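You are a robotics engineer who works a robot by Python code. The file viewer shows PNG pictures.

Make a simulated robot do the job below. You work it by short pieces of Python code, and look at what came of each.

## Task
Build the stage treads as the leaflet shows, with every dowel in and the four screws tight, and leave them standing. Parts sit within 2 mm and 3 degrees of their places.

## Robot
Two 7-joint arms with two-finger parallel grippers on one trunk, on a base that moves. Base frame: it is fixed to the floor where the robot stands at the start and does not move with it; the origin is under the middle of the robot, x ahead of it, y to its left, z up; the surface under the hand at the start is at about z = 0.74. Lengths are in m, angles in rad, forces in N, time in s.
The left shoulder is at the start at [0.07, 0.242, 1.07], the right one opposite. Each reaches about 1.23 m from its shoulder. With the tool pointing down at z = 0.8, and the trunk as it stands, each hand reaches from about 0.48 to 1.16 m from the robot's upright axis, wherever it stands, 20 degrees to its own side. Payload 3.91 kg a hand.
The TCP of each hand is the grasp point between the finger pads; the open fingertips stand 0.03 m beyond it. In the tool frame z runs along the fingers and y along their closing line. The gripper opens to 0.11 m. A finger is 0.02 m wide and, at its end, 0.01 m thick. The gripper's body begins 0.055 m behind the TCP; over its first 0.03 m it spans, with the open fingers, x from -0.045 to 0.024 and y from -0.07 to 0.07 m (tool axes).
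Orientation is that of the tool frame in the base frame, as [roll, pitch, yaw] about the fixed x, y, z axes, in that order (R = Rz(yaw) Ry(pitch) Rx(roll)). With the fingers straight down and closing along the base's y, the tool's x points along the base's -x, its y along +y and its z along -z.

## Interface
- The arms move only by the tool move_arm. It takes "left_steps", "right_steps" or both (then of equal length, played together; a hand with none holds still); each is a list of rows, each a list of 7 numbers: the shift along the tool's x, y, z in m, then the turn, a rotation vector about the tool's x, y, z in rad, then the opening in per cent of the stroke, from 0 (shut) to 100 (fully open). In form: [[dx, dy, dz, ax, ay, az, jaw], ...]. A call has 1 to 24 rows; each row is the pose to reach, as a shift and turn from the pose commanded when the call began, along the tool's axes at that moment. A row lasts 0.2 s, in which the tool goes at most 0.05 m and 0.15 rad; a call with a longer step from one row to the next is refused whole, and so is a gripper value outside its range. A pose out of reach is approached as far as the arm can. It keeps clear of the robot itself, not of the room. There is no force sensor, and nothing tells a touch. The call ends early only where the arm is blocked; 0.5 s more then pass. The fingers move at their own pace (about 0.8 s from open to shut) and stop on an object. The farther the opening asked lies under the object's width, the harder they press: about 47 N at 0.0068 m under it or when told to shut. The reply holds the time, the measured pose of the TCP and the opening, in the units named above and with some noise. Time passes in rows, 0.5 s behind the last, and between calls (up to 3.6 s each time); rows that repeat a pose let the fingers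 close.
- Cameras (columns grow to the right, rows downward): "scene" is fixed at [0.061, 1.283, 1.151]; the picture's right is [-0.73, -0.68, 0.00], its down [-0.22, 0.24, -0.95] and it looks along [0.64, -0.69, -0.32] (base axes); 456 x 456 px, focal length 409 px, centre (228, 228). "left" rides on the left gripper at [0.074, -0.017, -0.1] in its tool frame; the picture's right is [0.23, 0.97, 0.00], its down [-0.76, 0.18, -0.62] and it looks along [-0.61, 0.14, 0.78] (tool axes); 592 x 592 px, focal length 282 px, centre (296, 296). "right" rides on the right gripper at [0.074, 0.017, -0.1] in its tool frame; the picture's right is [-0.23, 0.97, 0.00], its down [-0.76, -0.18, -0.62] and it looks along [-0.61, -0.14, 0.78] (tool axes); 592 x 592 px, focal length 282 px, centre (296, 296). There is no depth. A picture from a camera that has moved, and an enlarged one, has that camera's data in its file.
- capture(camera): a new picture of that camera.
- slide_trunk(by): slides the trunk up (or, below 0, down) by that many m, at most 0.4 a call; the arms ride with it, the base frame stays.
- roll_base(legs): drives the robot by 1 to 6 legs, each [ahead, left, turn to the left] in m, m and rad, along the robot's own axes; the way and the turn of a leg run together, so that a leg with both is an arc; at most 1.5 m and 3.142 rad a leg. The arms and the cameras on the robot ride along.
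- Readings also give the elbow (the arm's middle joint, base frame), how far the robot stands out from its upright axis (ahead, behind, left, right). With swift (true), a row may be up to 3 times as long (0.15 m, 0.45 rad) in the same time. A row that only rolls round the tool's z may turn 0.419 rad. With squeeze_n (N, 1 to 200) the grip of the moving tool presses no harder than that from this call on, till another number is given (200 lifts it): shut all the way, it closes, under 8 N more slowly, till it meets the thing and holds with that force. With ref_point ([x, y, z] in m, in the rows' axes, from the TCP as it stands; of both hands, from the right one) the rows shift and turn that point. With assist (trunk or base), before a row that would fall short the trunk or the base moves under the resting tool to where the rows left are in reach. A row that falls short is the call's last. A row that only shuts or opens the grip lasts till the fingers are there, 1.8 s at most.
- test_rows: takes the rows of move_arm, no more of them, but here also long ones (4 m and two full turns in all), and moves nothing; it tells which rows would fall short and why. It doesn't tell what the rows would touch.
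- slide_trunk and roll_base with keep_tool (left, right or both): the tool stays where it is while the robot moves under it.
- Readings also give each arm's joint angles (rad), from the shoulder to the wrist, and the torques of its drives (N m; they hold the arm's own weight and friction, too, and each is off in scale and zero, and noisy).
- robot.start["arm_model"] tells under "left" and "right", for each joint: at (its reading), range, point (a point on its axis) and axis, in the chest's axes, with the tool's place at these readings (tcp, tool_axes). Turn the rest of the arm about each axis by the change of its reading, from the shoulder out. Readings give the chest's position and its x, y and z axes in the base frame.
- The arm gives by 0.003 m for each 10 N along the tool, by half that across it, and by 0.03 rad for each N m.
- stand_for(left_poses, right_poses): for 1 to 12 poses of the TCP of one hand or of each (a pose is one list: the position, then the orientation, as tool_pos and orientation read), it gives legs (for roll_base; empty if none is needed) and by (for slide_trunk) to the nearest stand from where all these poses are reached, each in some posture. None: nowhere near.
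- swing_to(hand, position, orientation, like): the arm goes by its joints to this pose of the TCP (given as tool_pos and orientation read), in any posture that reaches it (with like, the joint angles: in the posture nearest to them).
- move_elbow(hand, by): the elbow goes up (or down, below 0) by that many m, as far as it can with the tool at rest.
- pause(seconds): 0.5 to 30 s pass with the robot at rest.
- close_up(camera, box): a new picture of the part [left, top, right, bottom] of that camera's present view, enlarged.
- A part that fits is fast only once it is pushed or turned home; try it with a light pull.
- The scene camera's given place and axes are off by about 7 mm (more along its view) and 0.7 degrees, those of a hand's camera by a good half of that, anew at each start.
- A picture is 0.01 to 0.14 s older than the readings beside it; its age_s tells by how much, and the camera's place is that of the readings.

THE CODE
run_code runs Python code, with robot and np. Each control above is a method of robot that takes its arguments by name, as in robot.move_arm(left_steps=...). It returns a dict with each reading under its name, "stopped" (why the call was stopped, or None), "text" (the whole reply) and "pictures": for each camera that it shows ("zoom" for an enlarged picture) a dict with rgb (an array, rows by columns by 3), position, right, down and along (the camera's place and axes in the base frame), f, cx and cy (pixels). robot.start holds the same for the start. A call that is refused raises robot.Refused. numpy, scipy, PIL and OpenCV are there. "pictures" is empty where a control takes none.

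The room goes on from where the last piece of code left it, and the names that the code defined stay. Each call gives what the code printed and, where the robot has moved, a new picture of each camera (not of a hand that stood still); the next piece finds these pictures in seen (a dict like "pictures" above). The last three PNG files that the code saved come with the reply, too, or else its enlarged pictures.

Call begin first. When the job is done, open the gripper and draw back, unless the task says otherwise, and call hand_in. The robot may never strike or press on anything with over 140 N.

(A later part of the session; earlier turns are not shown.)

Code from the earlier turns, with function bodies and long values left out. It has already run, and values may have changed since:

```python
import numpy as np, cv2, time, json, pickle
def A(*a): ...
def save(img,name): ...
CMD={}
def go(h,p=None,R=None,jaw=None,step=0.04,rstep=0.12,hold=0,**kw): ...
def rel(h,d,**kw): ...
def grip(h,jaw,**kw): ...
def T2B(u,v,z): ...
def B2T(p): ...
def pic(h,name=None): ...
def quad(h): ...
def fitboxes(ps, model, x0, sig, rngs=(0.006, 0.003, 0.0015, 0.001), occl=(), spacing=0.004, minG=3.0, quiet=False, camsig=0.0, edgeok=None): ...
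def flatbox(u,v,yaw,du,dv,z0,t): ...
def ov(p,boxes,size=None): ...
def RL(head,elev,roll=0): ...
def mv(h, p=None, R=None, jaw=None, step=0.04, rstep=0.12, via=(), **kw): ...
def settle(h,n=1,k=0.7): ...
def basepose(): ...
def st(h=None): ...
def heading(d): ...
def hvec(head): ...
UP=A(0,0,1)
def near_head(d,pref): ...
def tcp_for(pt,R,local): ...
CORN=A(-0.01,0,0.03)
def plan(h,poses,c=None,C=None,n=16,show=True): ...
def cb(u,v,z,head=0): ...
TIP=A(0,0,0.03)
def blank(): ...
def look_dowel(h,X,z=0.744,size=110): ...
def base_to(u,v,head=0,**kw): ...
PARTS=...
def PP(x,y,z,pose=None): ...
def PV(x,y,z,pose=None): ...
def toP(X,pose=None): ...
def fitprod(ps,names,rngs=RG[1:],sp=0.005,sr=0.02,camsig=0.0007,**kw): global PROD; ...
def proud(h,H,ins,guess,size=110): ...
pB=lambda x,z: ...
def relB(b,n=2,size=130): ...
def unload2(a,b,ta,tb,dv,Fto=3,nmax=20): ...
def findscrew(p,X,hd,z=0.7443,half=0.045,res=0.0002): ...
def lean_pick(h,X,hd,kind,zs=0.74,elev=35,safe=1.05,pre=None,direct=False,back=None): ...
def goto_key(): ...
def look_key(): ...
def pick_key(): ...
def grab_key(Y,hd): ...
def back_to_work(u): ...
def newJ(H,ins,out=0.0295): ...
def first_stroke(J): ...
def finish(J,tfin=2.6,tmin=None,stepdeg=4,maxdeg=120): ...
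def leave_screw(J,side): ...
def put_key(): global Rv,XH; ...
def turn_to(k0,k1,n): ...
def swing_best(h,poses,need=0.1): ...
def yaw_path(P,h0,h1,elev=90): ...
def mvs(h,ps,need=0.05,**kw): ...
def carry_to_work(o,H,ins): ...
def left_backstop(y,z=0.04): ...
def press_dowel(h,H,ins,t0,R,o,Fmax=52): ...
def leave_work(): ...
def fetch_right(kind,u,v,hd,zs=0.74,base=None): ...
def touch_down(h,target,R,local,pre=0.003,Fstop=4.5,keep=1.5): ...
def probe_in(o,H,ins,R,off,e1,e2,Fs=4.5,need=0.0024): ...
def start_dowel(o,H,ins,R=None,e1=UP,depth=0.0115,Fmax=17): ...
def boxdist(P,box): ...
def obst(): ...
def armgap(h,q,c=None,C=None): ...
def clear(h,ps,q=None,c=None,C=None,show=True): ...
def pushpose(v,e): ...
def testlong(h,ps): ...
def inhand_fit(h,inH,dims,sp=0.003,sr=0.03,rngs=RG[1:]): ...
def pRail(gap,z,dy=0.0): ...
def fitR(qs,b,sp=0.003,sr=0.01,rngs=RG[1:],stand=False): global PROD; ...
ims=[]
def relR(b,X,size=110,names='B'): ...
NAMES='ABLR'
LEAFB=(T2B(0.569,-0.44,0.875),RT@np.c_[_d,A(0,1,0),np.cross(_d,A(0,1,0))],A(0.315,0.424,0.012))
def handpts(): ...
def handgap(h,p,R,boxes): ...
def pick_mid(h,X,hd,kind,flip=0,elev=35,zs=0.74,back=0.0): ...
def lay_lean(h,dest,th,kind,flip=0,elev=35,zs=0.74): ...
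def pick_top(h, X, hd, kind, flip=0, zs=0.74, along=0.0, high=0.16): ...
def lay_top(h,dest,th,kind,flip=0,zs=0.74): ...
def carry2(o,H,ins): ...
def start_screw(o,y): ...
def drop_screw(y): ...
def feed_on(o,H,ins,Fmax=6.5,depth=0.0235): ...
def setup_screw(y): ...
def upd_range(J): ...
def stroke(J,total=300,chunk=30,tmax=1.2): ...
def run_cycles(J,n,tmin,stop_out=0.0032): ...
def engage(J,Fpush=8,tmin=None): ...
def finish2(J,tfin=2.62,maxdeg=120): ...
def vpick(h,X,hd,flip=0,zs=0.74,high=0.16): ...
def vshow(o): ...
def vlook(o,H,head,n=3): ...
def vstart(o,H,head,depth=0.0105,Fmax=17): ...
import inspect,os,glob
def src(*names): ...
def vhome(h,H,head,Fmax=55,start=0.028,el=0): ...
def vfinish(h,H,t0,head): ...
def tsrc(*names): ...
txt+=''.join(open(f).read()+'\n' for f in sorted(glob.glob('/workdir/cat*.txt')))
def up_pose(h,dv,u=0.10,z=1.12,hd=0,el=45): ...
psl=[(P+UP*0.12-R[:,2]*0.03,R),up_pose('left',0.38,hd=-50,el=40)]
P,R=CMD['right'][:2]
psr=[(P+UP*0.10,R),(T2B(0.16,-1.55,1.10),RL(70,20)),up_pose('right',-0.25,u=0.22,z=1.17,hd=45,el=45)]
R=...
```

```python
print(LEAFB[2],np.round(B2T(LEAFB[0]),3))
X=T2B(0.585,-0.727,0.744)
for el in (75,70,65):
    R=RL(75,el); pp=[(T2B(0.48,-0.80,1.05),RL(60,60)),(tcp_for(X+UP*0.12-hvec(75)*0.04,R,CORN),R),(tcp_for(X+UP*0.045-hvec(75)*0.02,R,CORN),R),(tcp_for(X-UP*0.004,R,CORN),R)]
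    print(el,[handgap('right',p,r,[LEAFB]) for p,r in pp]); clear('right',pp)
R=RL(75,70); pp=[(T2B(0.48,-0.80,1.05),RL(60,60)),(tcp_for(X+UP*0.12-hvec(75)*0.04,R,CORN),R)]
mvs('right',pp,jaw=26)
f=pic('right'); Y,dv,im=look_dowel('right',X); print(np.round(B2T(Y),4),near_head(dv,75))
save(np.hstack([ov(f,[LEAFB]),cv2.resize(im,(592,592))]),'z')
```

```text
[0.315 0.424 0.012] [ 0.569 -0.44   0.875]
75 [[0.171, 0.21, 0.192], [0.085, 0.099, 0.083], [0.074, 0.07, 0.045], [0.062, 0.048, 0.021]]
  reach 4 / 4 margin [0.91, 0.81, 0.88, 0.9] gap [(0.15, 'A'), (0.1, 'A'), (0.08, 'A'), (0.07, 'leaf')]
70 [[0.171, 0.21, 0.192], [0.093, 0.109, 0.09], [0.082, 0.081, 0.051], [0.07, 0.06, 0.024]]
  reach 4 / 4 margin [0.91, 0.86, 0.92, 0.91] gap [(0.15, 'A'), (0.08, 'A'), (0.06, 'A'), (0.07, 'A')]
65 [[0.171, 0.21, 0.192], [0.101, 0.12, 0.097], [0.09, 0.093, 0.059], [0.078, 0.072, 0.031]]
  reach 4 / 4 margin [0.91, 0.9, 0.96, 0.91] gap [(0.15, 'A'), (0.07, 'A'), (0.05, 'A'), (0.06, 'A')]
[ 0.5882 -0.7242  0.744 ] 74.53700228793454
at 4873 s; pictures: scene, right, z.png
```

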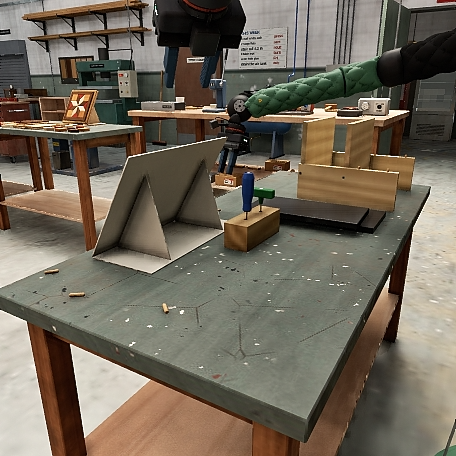

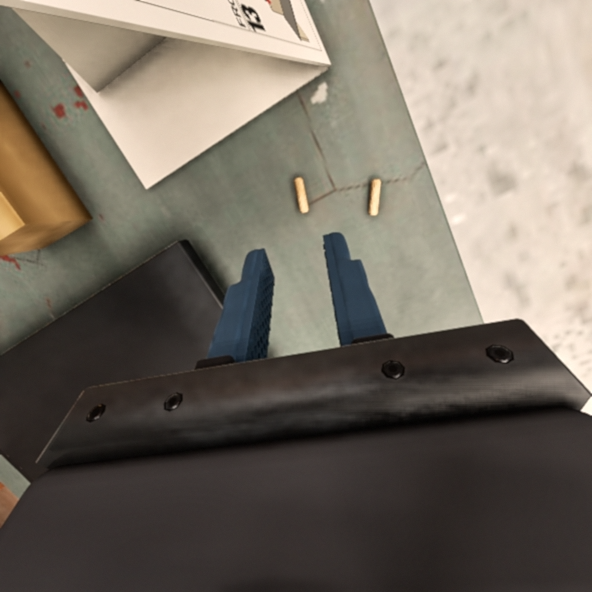

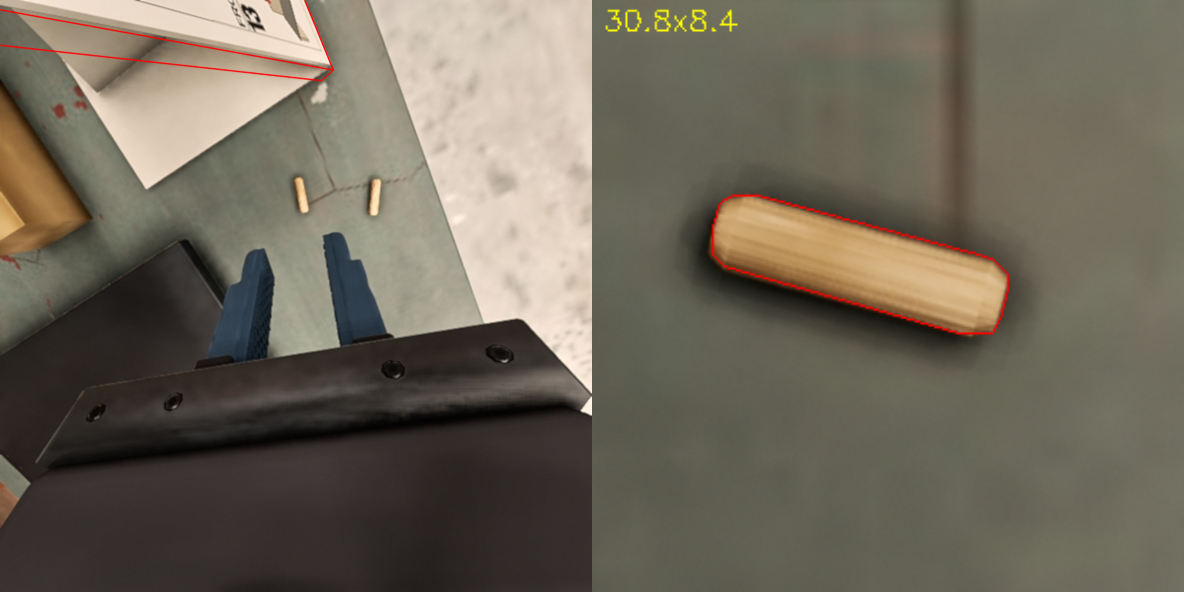

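```python
hd=74.5; R=RL(hd,70); G=A(Y[0],Y[1],0.74)-hvec(hd)*0.006
mvs('right',[(tcp_for(G+UP*0.05-hvec(hd)*0.025,R,CORN),R)]); Y,dv,im=look_dowel('right',Y); G=A(Y[0],Y[1],0.74)-hvec(hd)*0.006
mv('right',tcp_for(G+UP*0.016,R,CORN),R,jaw=22,step=0.02); settle('right'); go('right',tcp_for(G+UP*0.007,R,CORN),R,verbose=False); settle('right',k=0.5)
dz=touch_down('right',G,R,CORN,pre=0.002); grip('right',0,squeeze_n=12,hold=3); w=grip('right',0,squeeze_n=200,hold=1); print(dz,w)
rel('right',UP*0.02-hvec(hd)*0.02,step=0.012,verbose=False)
G2=T2B(0.555,-0.79,0.74); R2=RL(30,70); pp=[(tcp_for(G2+UP*0.03,R2,CORN),R2),(tcp_for(G2,R2,CORN),R2)]; clear('right',pp); print([handgap('right',p,r,[LEAFB]) for p,r in pp])
blank()
```

```text
touch [-1.5, 0.4, -4.3, -5.4] -5.3
-0.0011376182536306742 0.0066
  reach 2 / 2 margin [0.97, 0.99] gap [(0.04, 'A'), (0.03, 'A')]
[[0.086, 0.107, 0.11], [0.094, 0.108, 0.104]]
at 4885 s; pictures: scene, right
```

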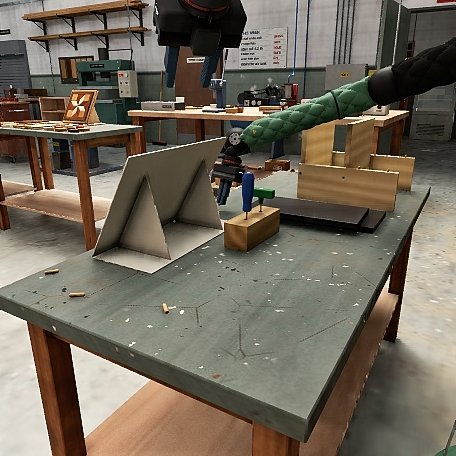

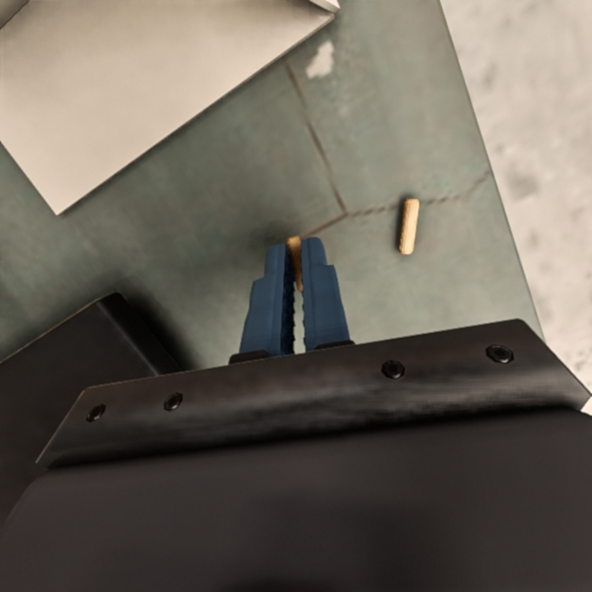

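```python
G2=T2B(0.17,-0.60,0.74); R2=RL(10,70); R=RL(74.5,70)
pp=[(CMD['right'][0]+UP*0.10-hvec(74.5)*0.025,R),(T2B(0.48,-0.79,1.03),RL(55,70)),(T2B(0.22,-0.73,1.0),RL(20,70)),(tcp_for(G2+UP*0.10,R2,CORN),R2),(tcp_for(G2+UP*0.02,R2,CORN),R2)]
clear('right',pp); print([handgap('right',p,r,list(obst().values())) for p,r in pp])
mvs('right',pp); settle('right')
dz=touch_down('right',G2,R2,CORN,pre=0.004); grip('right',12,hold=1); grip('right',22,hold=1); rel('right',UP*0.06,step=0.012,verbose=False)
Y,dv,im=look_dowel('right',G2+hvec(10)*0.006+UP*0.004); DW1=(Y,near_head(dv,10)); print(np.round(B2T(Y),4),DW1[1]); save(im,'z')
```

```text
reach 5 / 5 margin [0.89, 0.84, 0.22, 0.25, 0.32] gap [(0.09, 'A'), (0.16, 'A'), (0.21, 'A'), (0.15, 'A'), (0.14, 'L')]
[[0.101, 0.108, 0.059], [0.13, 0.174, 0.157], [0.176, 0.217, 0.2], [0.14, 0.14, 0.091], [0.14, 0.133, 0.079]]
  touch [-0.7, -0.6, -2.0, 4.7, -3.5, -6.8] -1.8
[ 0.1759 -0.5984  0.744 ] 9.288193626169118
at 4899 s; pictures: scene, right, z.png
```

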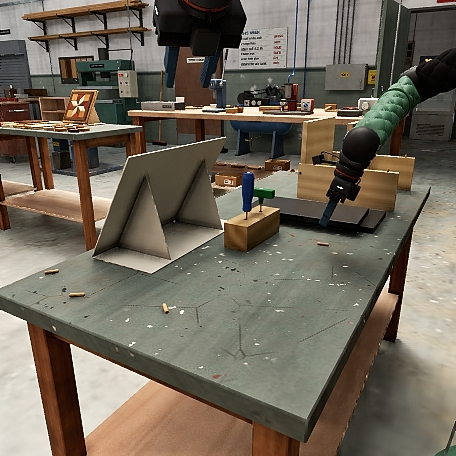

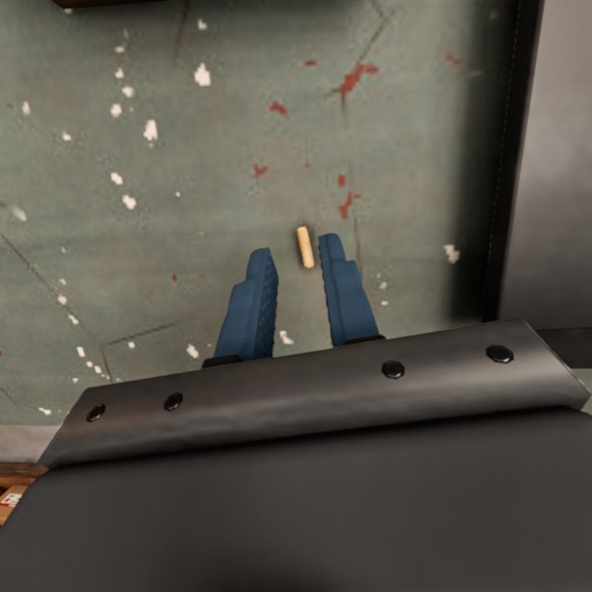

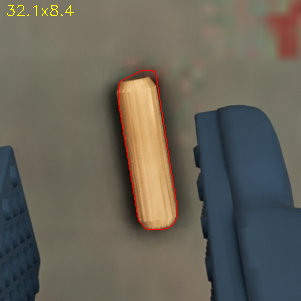

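```python
X=T2B(0.642,-0.758,0.744); R=RL(55,90)
pp=[(CMD['right'][0]+UP*0.12,RL(10,70)),(T2B(0.22,-0.73,1.02),RL(20,70)),(T2B(0.50,-0.79,1.05),RL(45,80)),(tcp_for(X+UP*0.16,R,TIP),R)]
clear('right',pp+[(tcp_for(X+UP*0.055-hvec(55)*0.03,R,TIP),R),(tcp_for(X,R,TIP),R)]); print([handgap('right',p,r,list(obst().values())) for p,r in pp])
mvs('right',pp)
oR=vpick('right',X,55); oR['tip'][0]+=0.001; print(oR['tip']); z=vshow(oR)
```

```text
reach 6 / 6 margin [0.18, 0.21, 0.67, 0.63, 0.73, 0.5] gap [(0.18, 'A'), (0.22, 'A'), (0.18, 'A'), (0.1, 'leaf'), (0.08, 'leaf'), (0.05, 'leaf')]
[[0.157, 0.181, 0.148], [0.19, 0.232, 0.218], [0.127, 0.176, 0.16], [0.048, 0.062, 0.04]]
  touch [-0.2, -0.6, -1.2, -1.6, -6.6] -4.2
  dowel at [ 0.6459 -0.7558  0.744 ] 61.9 touch -1.9 w 0.0066 ax -9.6
[-0.0236  0.      0.026 ]
at 4921 s; pictures: scene, right, z.png
```

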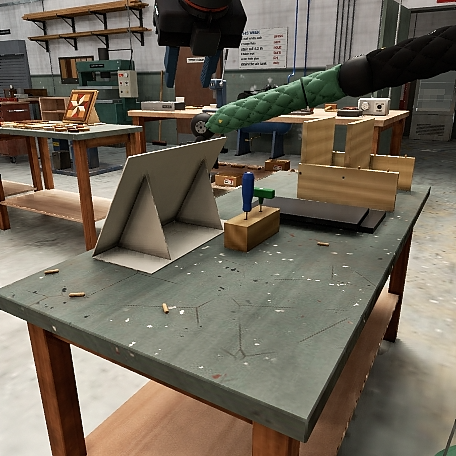

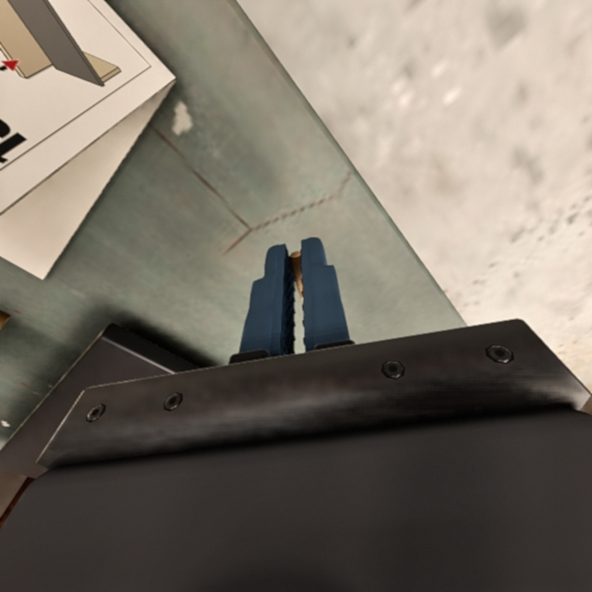

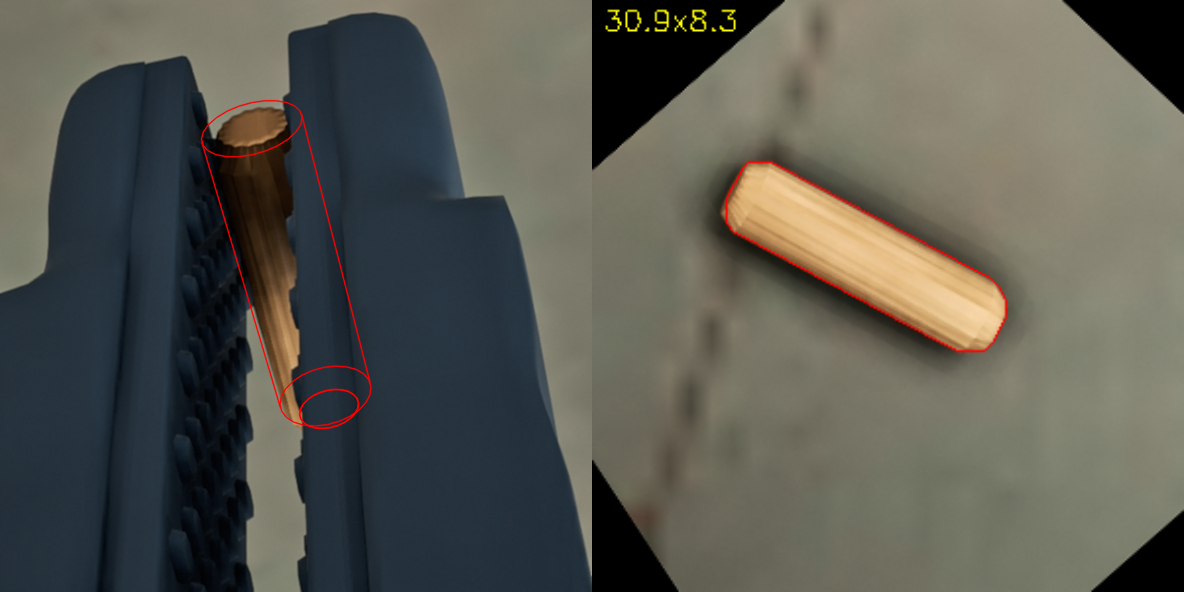

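```python
R=CMD['right'][1]
pp=[(CMD['right'][0]+UP*0.12+T2B(0,-0.04,0)-T2B(0,0,0),R),(T2B(0.66,-0.76,1.10),R),(T2B(0.68,-0.66,1.12),RL(100,60))]
clear('right',pp); print([handgap('right',p,r,list(obst().values())) for p,r in pp])
print([ (os.path.basename(f)) for f in sorted(glob.glob('/workdir/*.png')+glob.glob('*.png'),key=os.path.getmtime)])
blank()
```

```text
reach 3 / 3 margin [0.62, 0.47, 0.47] gap [(0.13, 'leaf'), (0.25, 'leaf'), (0.24, 'leaf')]
[[0.083, 0.093, 0.059], [0.155, 0.199, 0.18], [0.157, 0.202, 0.212]]
['o1.png', 'o2.png', 'o3.png', 'leaf1a.png', 'leaf1b.png', 'leaf1c.png', 'leaf1d.png', 'cal.png', 'fing.png', 'sv.png', 'svl.png', 'all.png', 'head.png', 'b.png', 'a.png', 'leaf1.png', 'leaf2.png', 'leaf1s.png', 'r.png', 's.png', 'z2.png', 'blank.png', 'z.png']
at 4921 s; pictures: none, as the robot has not moved
```

View /workdir/leaf2.png

```text
The path /workdir/leaf2.png does not exist. Please provide a valid path.
```

```python
mvs('right',pp[:2]+[(T2B(0.45,-0.76,1.17),RL(50,60)),up_pose('right',-0.25,u=0.28,z=1.17,hd=45,el=45)])
base_to(-0.45,-1.31,0); st()
ims=[cv2.cvtColor(cv2.imread('/workdir/%s.png'%n),cv2.COLOR_BGR2RGB) for n in ('leaf1','leaf2')]; print([i.shape for i in ims])
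save(ims[0],'a'); save(ims[1],'b')
```

```text
base [-0.449 -1.312  1.304]
left T [ 0.1993 -0.9257  1.1714] z [ 0.55 -0.45 -0.71] x [ 0.55 -0.45  0.71] w 0.0446 q [ 1.25  1.46 -1.21  2.24 -1.64  0.84  0.08] elb [-0.31 -0.53  1.28]
right T [ 0.235  -1.5538  1.1689] z [ 0.5   0.5  -0.71] x [0.49 0.51 0.71] w 0.0066 q [ 1.52  1.27 -1.49  2.26 -1.79  0.83  0.3 ] elb [-0.17 -2.05  1.3 ]
t 4932.4 base [-0.449 -1.312  1.304] chest z 1.2994
Traceback (most recent call last):
  File "code250", line 3, in <module>
    ims=[cv2.cvtColor(cv2.imread('/workdir/%s.png'%n),cv2.COLOR_BGR2RGB) for n in ('leaf1','leaf2')]; print([i.shape for i in ims])
         ~~~~~~~~~~~~^^^^^^^^^^^^^^^^^^^^^^^^^^^^^^^^^^^^^^^^^^^^^^^^^^^
cv2.error: OpenCV(4.12.0) /io/opencv/modules/imgproc/src/color.cpp:199: error: (-215:Assertion failed) !_src.empty() in function 'cvtColor'
at 4932 s; pictures: scene, right, left
```

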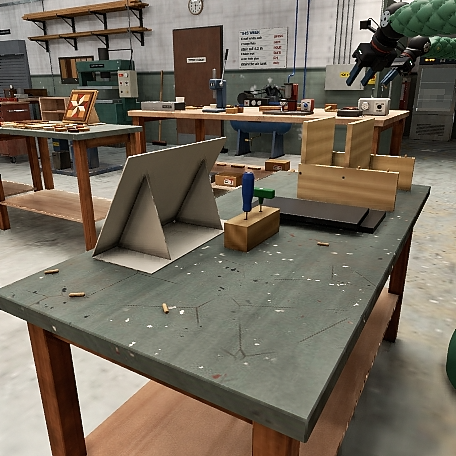

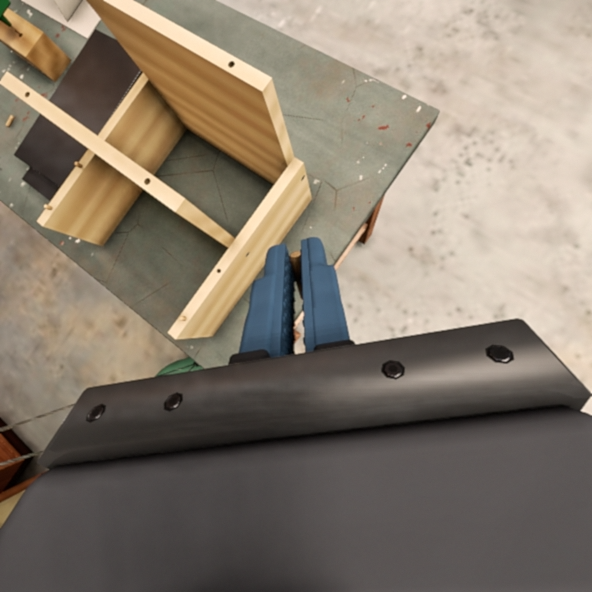

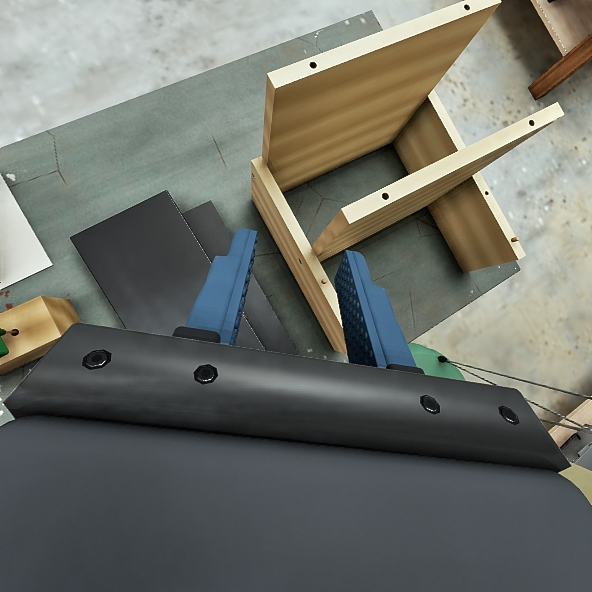

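```python
fitprod(quad('left')+quad('right'),NAMES)
print(os.getcwd())
ims=[cv2.cvtColor(cv2.imread('%s.png'%n),cv2.COLOR_BGR2RGB) for n in ('leaf1','leaf2')]; print([i.shape for i in ims])
save(ims[0],'a'); save(ims[1],'b')
```

```text
prod moved [-0.7  0.8] -0.05 at [ 0.2436 -1.201 ] -91.03
/workdir/runs/start0
[(1516, 2124, 3), (1061, 850, 3)]
at 4932 s; pictures: b.png
```

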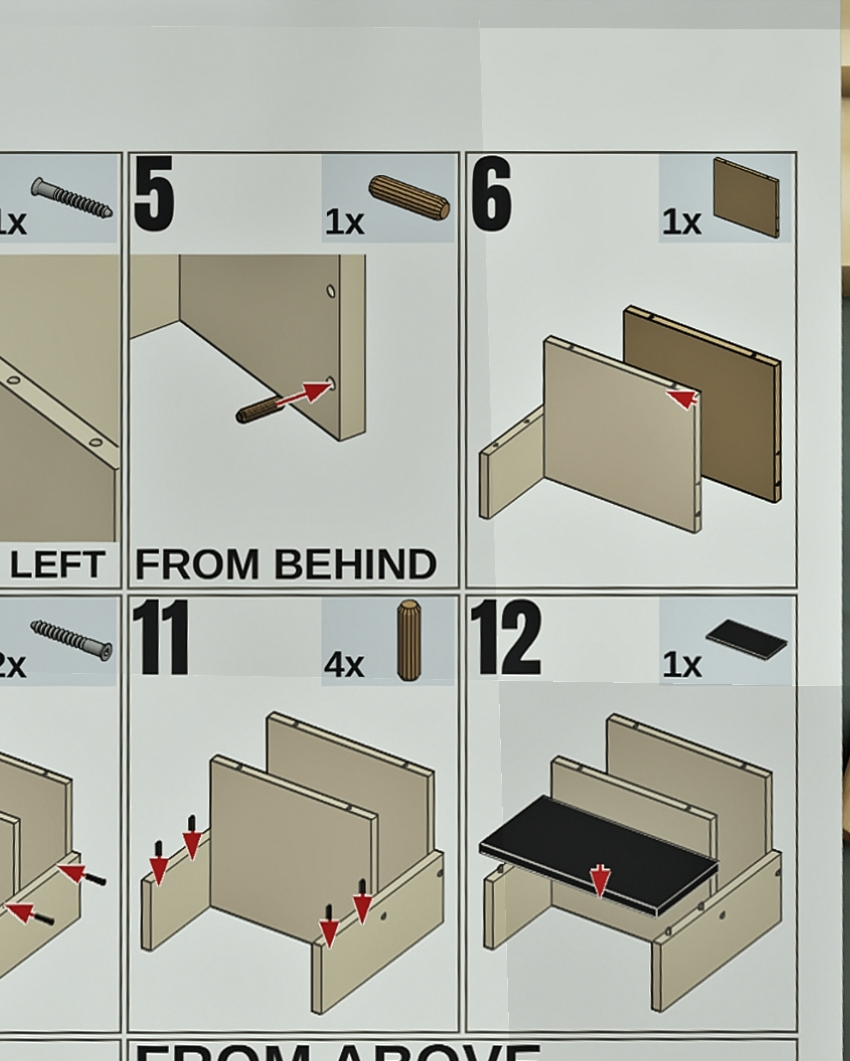

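View /workdir/runs/start0/leaf1.png

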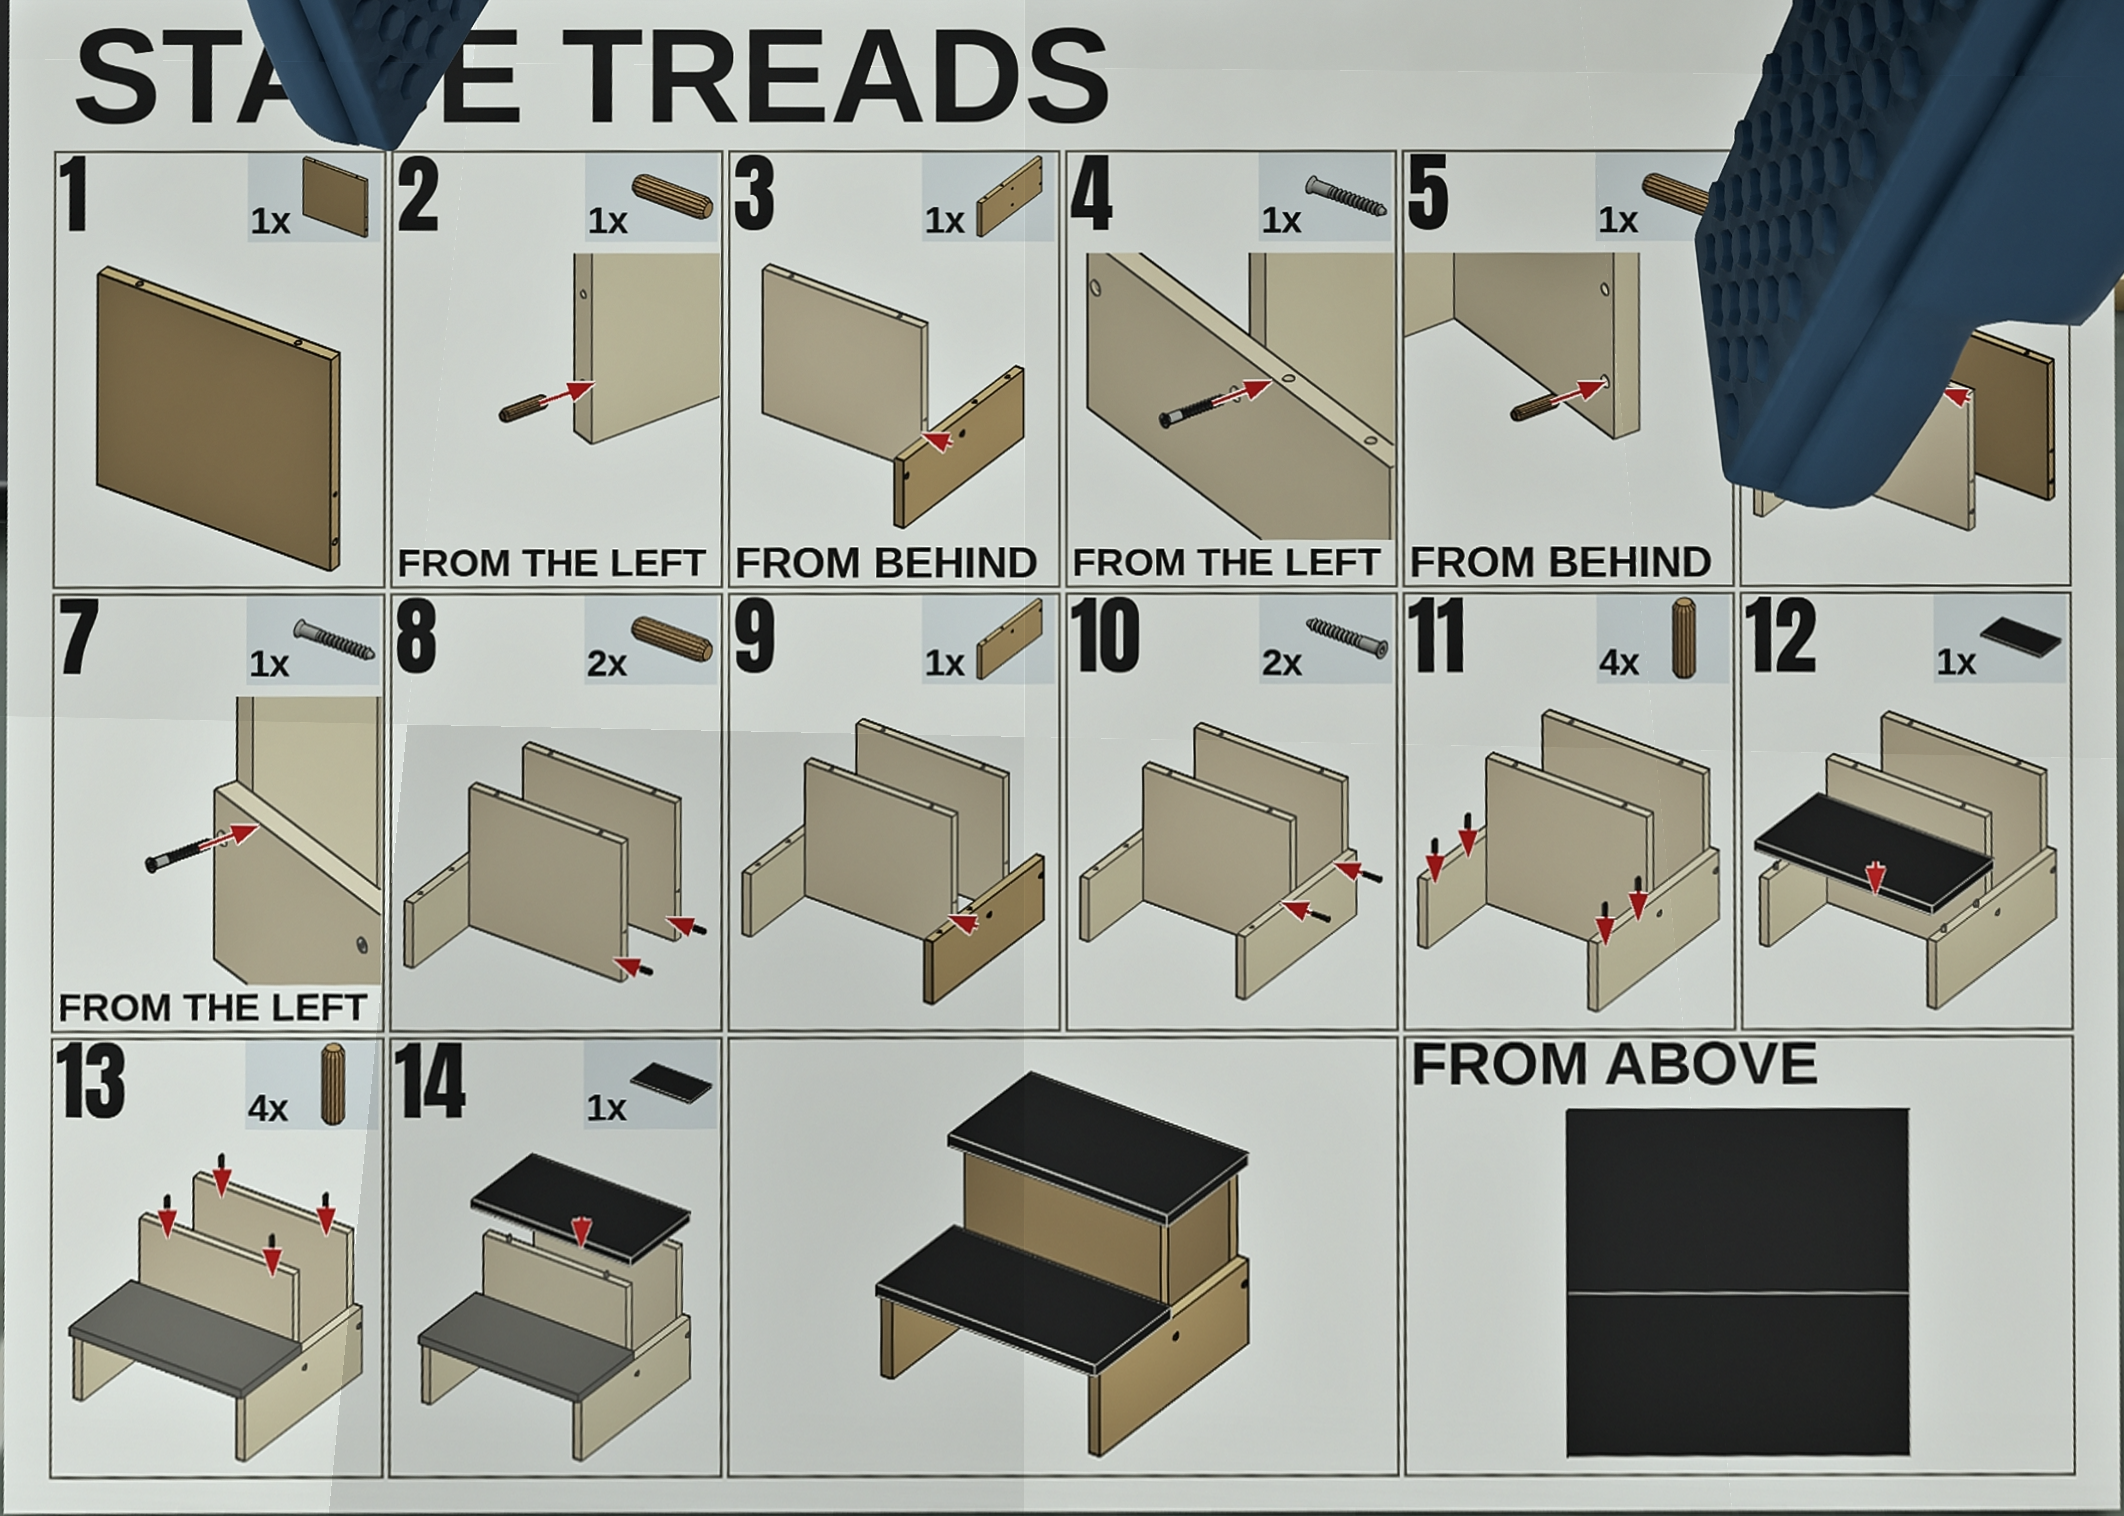

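```python
hdR=heading(PV(-1,0,0)); hdL=heading(PV(1,0,0))
pp=[(T2B(0.19,-1.54,1.08),RL(70,20)),(T2B(0.165,-1.48,0.97),RL(hdR,5))]; clear('right',pp); mvs('right',pp)
HR2,t0R,RR_=vstart(oR,PP(0.169,-0.049,0.132),hdR); print(np.round(toP(HR2),4))
```

```text
reach 2 / 2 margin [0.33, 0.52] gap [(0.33, 'A'), (0.26, 'R')]
  hole [ 1.1 -1.4  0. ] spread [0.  0.1 0. ]
  probe (0, 0) -2.3/1 -1.3/2 -0.9/2 0.3/0 1.5/1 1.9/4 3.0/4 3.2/4 3.9/5
  feed 6.5/5/1 6.6/3/0 7.6/4/2 8.5/7/0 8.9/8/4 10.9/9/4
[ 0.17   -0.0482  0.132 ]
at 4951 s; pictures: scene, right, z.png
```

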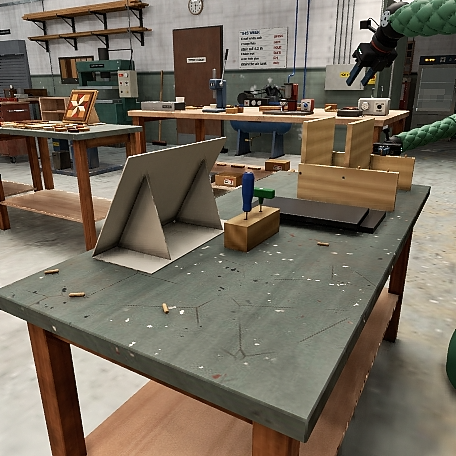

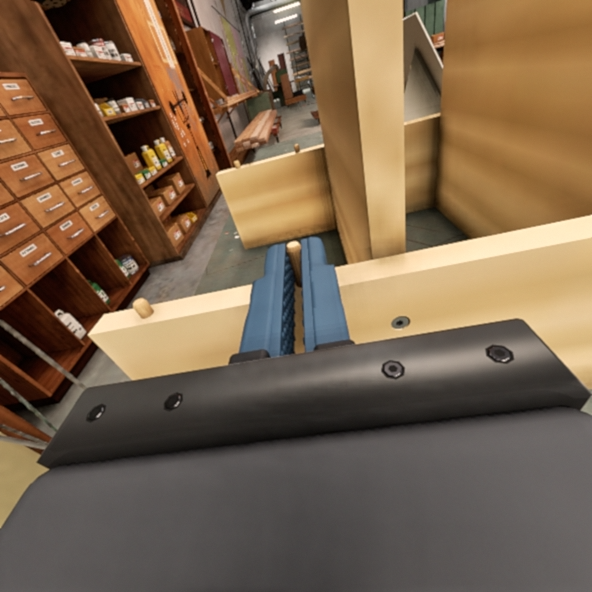

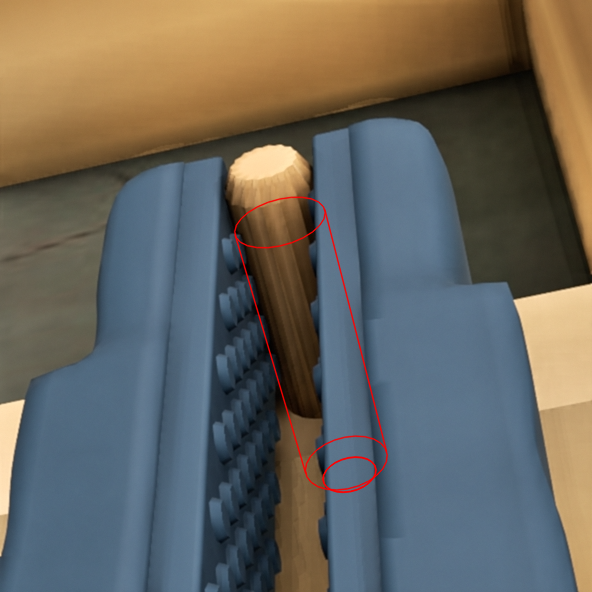

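```python
vfinish('right',HR2,t0R,hdR)
```

```text
home 26.9/0/2 24.8/0/1 23.4/2/2 23.4/7/4 23.4/11/4 22.1/11/1 19.6/16/4 20.4/20/6 17.8/21/6 18.1/24/4 16.8/27/4 15.5/31/3 14.2/31/3 12.5/34/1 12.1/38/8 11.7/38/2 10.2/43/0 9.2/46/2 9.1/47/3 9.2/53/3 9.5/54/3 9.7/58/4
at 4975 s; pictures: scene, right, z.png
```

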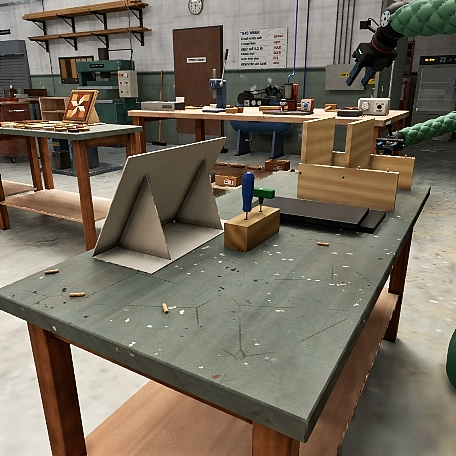

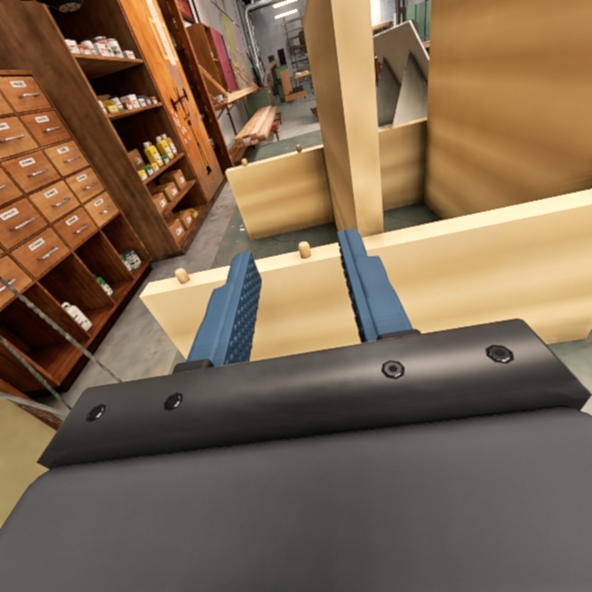

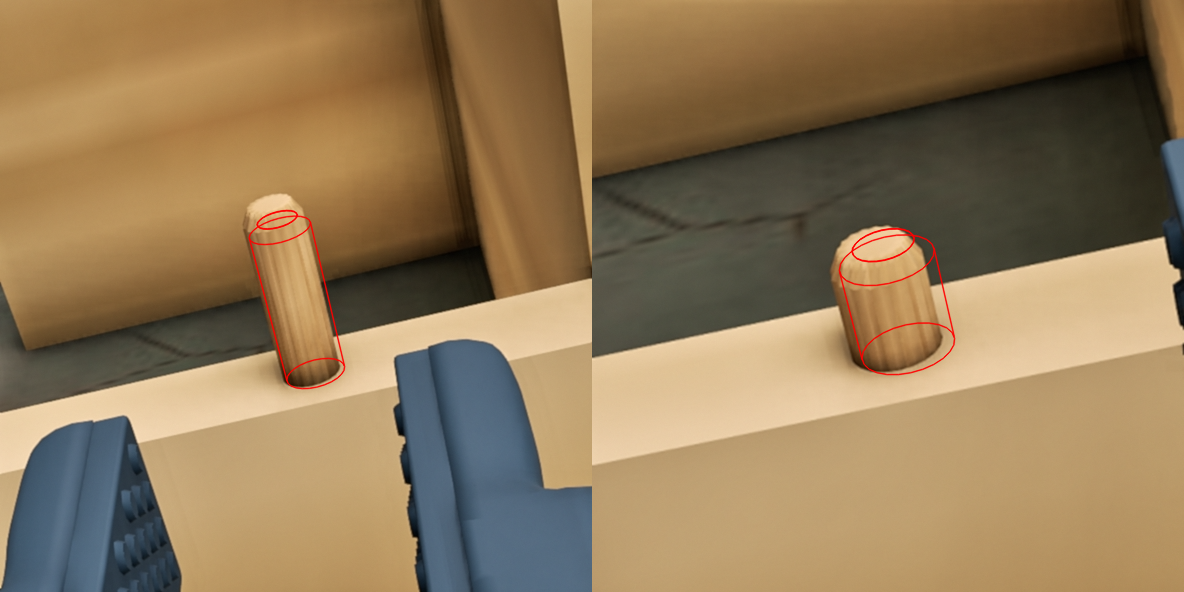

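```python
import time
print(robot.start['text'][:1500])
t=time.time()
P1=PP(0,-0.16,0.141)
for h in ('left','right'):
  for roll in (90,-90):
    for (bu,bv,bh) in [(-0.5,-1.2,0),(-0.5,-0.9,0),(-0.5,-1.5,0),(-0.6,-0.6,0),(-0.6,-0.6,-40),(-0.5,-0.8,-35),(-0.5,-1.6,35)]:
      for cz in (1.3,1.05):
        R=RL(-1,0,roll); o=plan(h,[(P1+UP*0.06,R),(P1,R)],n=8,show=False,**cb(bu,bv,cz,bh))
        if o and o[0][0]>0.2: print(h,roll,(bu,bv,bh),cz,'m %.2f'%o[0][0],np.round(o[0][1],2),'low %.2f'%o[0][3])
print(time.time()-t); blank()
```

```text
clock: 0.0
left_tool_pos: [0.4794, 0.5923, 1.0899]
left_orientation: [-3.141, -0.003, -3.141]
left_gripper_width: 0.1102
left_joint angles: [-0.883, 1.491, 1.391, 2.131, 1.805, -2.019, 0.538]
left_joint torques: [13.4, 27.76, 15.64, -3.72, 0.08, 0.06, 0.2]
left_elbow: [0.0709, 0.7838, 1.062]
right_tool_pos: [0.6412, 0.0054, 1.012]
right_orientation: [-3.14, 0.0, -3.14]
right_gripper_width: 0.1099
right_joint angles: [1.379, 0.449, -1.075, 1.995, 1.569, -2.012, 1.501]
right_joint torques: [47.11, 0.81, 12.35, 2.39, -0.15, -0.05, 0.03]
right_elbow: [0.5652, -0.4466, 0.9895]
trunk travel left (down, up): [-0.515, 0.425]
robot x, y, heading: [-0.0022, -0.0001, -0.004]
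stands out: [0.689, 0.27, 0.869, 0.534]
chest position: [0.0077, 0.0028, 1.0692]
chest axes: [[1.0, 0.0, -0.0073], [0.0, 1.0, -0.0037], [0.0073, 0.0037, 1.0]]
left 90 (-0.5, -1.2, 0) 1.3 m 0.31 [-0.16  0.13 -0.63  2.21 -1.03 -0.75  2.48] low 9.00
left 90 (-0.5, -0.9, 0) 1.3 m 0.27 [ 0.2  -0.13 -1.1   1.76  1.88  1.17 -0.43] low 9.00
left 90 (-0.5, -1.5, 0) 1.3 m 0.20 [-0.32 -0.18  0.25  2.31 -2.48  0.52 -2.25] low 9.00
left 90 (-0.6, -0.6, -40) 1.3 m 0.29 [ 0.52 -0.12 -0.62  1.33  1.85  1.34 -0.25] low 9.00
left 90 (-0.6, -0.6, -40) 1.05 m 0.29 [ 0.73 -0.11 -0.62  1.56 -1.1  -1.5   2.52] low 9.00
left 90 (-0.5, -0.8, -35) 1.3 m 0.37 [ 0.15 -0.03 -0.66  1.85  1.77  1.31 -0.43] low 9.00
left 90 (-0.5, -0.8, -35) 1.05 m 0.29 [ 0.42 -0.11 -0.66  2.07 -1.2  -1.51  2.25] low 9.00
left 90 (-0.5, -1.6, 35) 1.3 m 0.49 [ 0.85  0.73 -1.49  2.02  2.34  0.69  0.2 ] low 9.00
left 90 (-0.5, -1.6, 35) 1.05 m 0.25 [ 0.43  0.3  -0.51  2.26  0.3  -0.87  1.84] low 9.00
left -90 (-0.5, -1.2, 0) 1.3 m 0.31 [-0.04  0.27 -0.76  2.21 -1.04 -0.91 -0.53] low 9.00
left -90 (-0.5, -0.9, 0) 1.3 m 0.31 [ 0.29 -0.09 -1.18  1.76 -1.19 -1.27 -0.39] low 9.00
left -90 (-0.5, -1.5, 0) 1.3 m 0.20 [-0.27  0.8  -0.34  2.31 -0.85 -0.71 -0.15] low 9.00
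left -90 (-0.6, -0.6, -40) 1.3 m 0.36 [ 0.58 -0.04 -0.75  1.33 -1.17 -1.44 -0.22] low 9.00
left -90 (-0.6, -0.6, -40) 1.05 m 0.32 [ 0.75 -0.09 -0.66  1.56 -1.07 -1.53 -0.61] low 9.00
left -90 (-0.5, -0.8, -35) 1.3 m 0.42 [ 0.19  0.02 -0.72  1.85 -1.33 -1.38 -0.42] low 9.00
left -90 (-0.5, -0.8, -35) 1.05 m 0.31 [ 0.43 -0.09 -0.67  2.07 -1.19 -1.52 -0.88] low 9.00
left -90 (-0.5, -1.6, 35) 1.3 m 0.49 [ 0.44  0.62 -0.99  2.02 -0.56 -0.45 -0.32] low 9.00
left -90 (-0.5, -1.6, 35) 1.05 m 0.25 [ 0.51  0.42 -0.62  2.26  0.22 -0.83 -1.09] low 9.00
right 90 (-0.5, -1.2, 0) 1.3 m 0.32 [-0.02  0.26 -0.8   2.19 -1.08 -0.98 -0.52] low 9.00
right 90 (-0.5, -1.5, 0) 1.3 m 0.29 [ 0.29 -0.11 -1.18  1.73 -1.22 -1.3  -0.38] low 9.00
right 90 (-0.6, -0.6, 0) 1.3 m 0.58 [-0.09  0.26  0.52  1.93 -2.05  0.54  0.85] low 9.00
right 90 (-0.6, -0.6, 0) 1.05 m 0.36 [ 0.15  0.4   0.57  2.16 -2.36  0.94  1.34] low 9.00
right 90 (-0.6, -0.6, -40) 1.3 m 0.87 [ 0.76  0.55 -1.1   1.58 -0.71 -0.19  0.05] low 9.00
right 90 (-0.6, -0.6, -40) 1.05 m 0.71 [ 0.76  0.43 -0.67  1.8   0.57 -0.55 -1.31] low 9.00
right 90 (-0.5, -0.8, -35) 1.3 m 0.49 [ 0.42  0.58 -0.96  2.02 -0.55 -0.49 -0.38] low 9.00
right 90 (-0.5, -0.8, -35) 1.05 m 0.25 [ 0.52  0.4  -0.65  2.26  0.15 -0.87 -1.05] low 9.00
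right 90 (-0.5, -1.6, 35) 1.3 m 0.40 [ 0.2  -0.01 -0.72  1.82 -1.36 -1.41 -0.41] low 9.00
right 90 (-0.5, -1.6, 35) 1.05 m 0.29 [ 0.44 -0.11 -0.68  2.04 -1.24 -1.54 -0.87] low 9.00
right -90 (-0.5, -1.2, 0) 1.3 m 0.32 [-0.13  0.13 -0.67  2.19 -1.09 -0.82  2.52] low 9.00
right -90 (-0.6, -0.6, 0) 1.3 m 0.58 [-0.14  0.34  0.46  1.93 -2.08  0.45 -2.2 ] low 9.00
right -90 (-0.6, -0.6, 0) 1.05 m 0.36 [ 0.13  0.43  0.55  2.16 -2.37  0.91 -1.77] low 9.00
right -90 (-0.6, -0.6, -40) 1.3 m 0.74 [ 0.49  0.34 -0.63  1.58  0.86 -0.24  1.28] low 9.00
right -90 (-0.6, -0.6, -40) 1.05 m 0.71 [ 0.69  0.33 -0.54  1.8   0.64 -0.62  1.64] low 9.00
right -90 (-0.5, -0.8, -35) 1.3 m 0.49 [ 0.83  0.71 -1.46  2.02  2.37  0.73  0.14] low 9.00
right -90 (-0.5, -0.8, -35) 1.05 m 0.25 [ 0.43  0.28 -0.53  2.26  0.22 -0.9   1.88] low 9.00
right -90 (-0.5, -1.6, 35) 1.3 m 0.35 [ 0.16 -0.05 -0.67  1.82  1.74  1.35 -0.43] low 9.00
right -90 (-0.5, -1.6, 35) 1.05 m 0.28 [ 0.43 -0.13 -0.67  2.04 -1.24 -1.53  2.26] low 9.00
27.872170209884644
at 4975 s; pictures: none, as the robot has not moved
```

```python
P,R=CMD['right'][:2]; mvs('right',[(P+UP*0.05-R[:,2]*0.03,R),(T2B(0.19,-1.54,1.08),RL(70,20))])
pp=[(T2B(0.18,-0.84,1.08),RL(-15,65)),(T2B(0.22,-0.80,0.98),RL(0,72))]; clear('left',pp); mvs('left',pp)
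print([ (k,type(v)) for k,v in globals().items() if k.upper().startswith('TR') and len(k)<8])
ps=quad('left')
def tm(x): return [flatbox(x[0],x[1],x[2],x[3],x[4],0.758,0.018),flatbox(x[5],x[6],x[7],x[8],x[9],0.74,0.018)]
x=fitboxes(ps,tm,[0.3015,-0.7981,0,0.358,0.179,0.2607,-0.8534,0,0.358,0.191],[0.005,0.005,0.03,0.002,0.002]*2,camsig=0.0005); print(np.round(x,4)); TX=x
save(ov(pic('left'),tm(x)),'z')
```

```text
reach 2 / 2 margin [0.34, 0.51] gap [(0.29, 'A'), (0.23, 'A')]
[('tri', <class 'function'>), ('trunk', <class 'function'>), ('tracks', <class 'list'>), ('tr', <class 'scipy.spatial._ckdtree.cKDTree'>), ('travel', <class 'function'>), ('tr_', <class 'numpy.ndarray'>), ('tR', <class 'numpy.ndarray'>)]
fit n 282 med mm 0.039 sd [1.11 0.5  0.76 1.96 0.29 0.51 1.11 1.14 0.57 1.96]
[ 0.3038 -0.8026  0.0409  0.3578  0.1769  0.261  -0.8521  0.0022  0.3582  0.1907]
at 4982 s; pictures: scene, right, left, z.png
```

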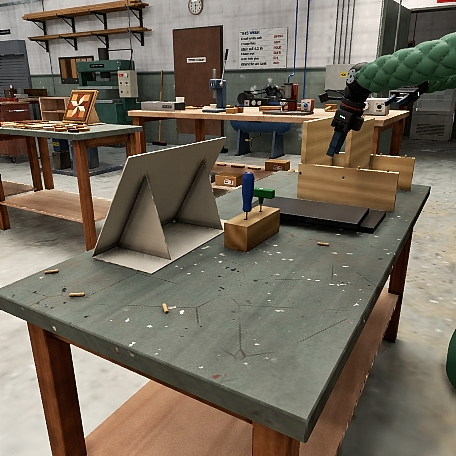

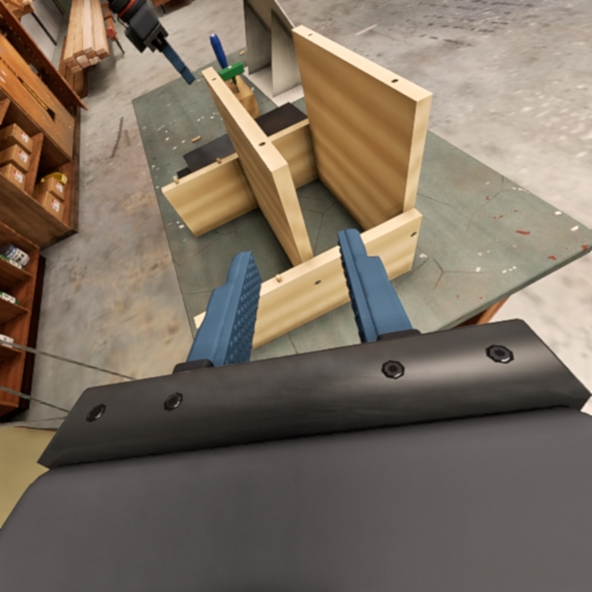

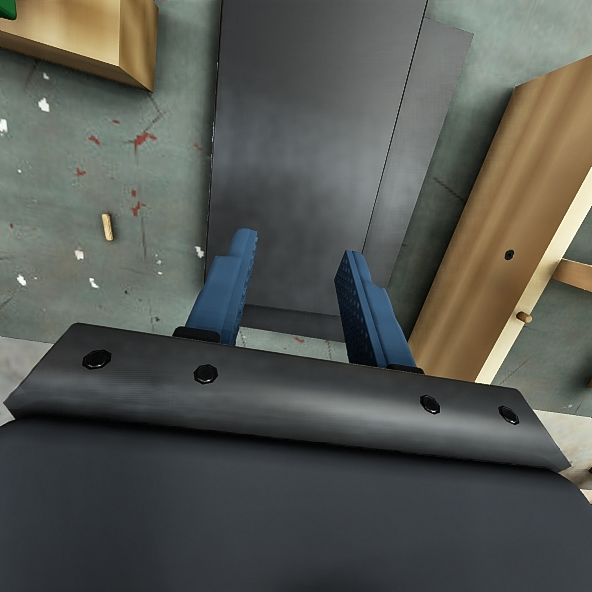

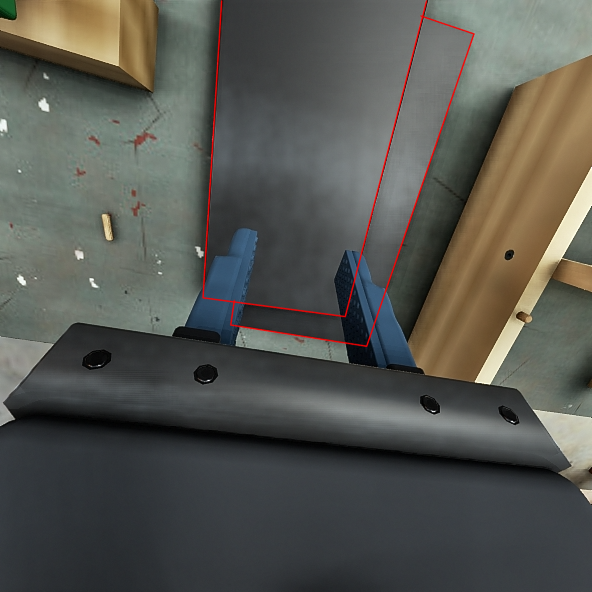

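```python
pp=[(T2B(0.42,-0.80,0.97),RL(0,72))]; clear('left',pp); mvs('left',pp,jaw=75)
ps+=quad('left'); x=fitboxes(ps,tm,TX,[0.005,0.005,0.03,0.003,0.003]*2,camsig=0.0005); print(np.round(x,4)); TX=x
R=RL(0,72); pp=[(tcp_for(T2B(u,-0.80,z),R,CORN),R) for u,z in ((0.505,0.85),(0.505,0.763),(0.40,0.763),(0.29,0.763))]
clear('left',pp); print([handgap('left',p,r,list(obst().values())) for p,r in pp])
save(ov(pic('left'),tm(x)),'z')
```

```text
reach 1 / 1 margin [0.82] gap [(0.17, 'leaf')]
fit n 463 med mm 0.039 sd [0.37 0.36 0.59 0.44 0.21 0.38 0.46 1.12 0.43 0.63]
[ 0.3025 -0.8033  0.0402  0.3554  0.1769  0.2609 -0.8554  0.002   0.3583  0.1853]
  reach 4 / 4 margin [0.93, 1.0, 0.91, 0.8] gap [(0.1, 'leaf'), (0.1, 'leaf'), (0.13, 'drv'), (0.16, 'drv')]
[[0.08, 0.098, 0.108], [0.08, 0.098, 0.108], [0.096, 0.125, 0.108], [0.122, 0.147, 0.148]]
at 4985 s; pictures: scene, left, z.png
```

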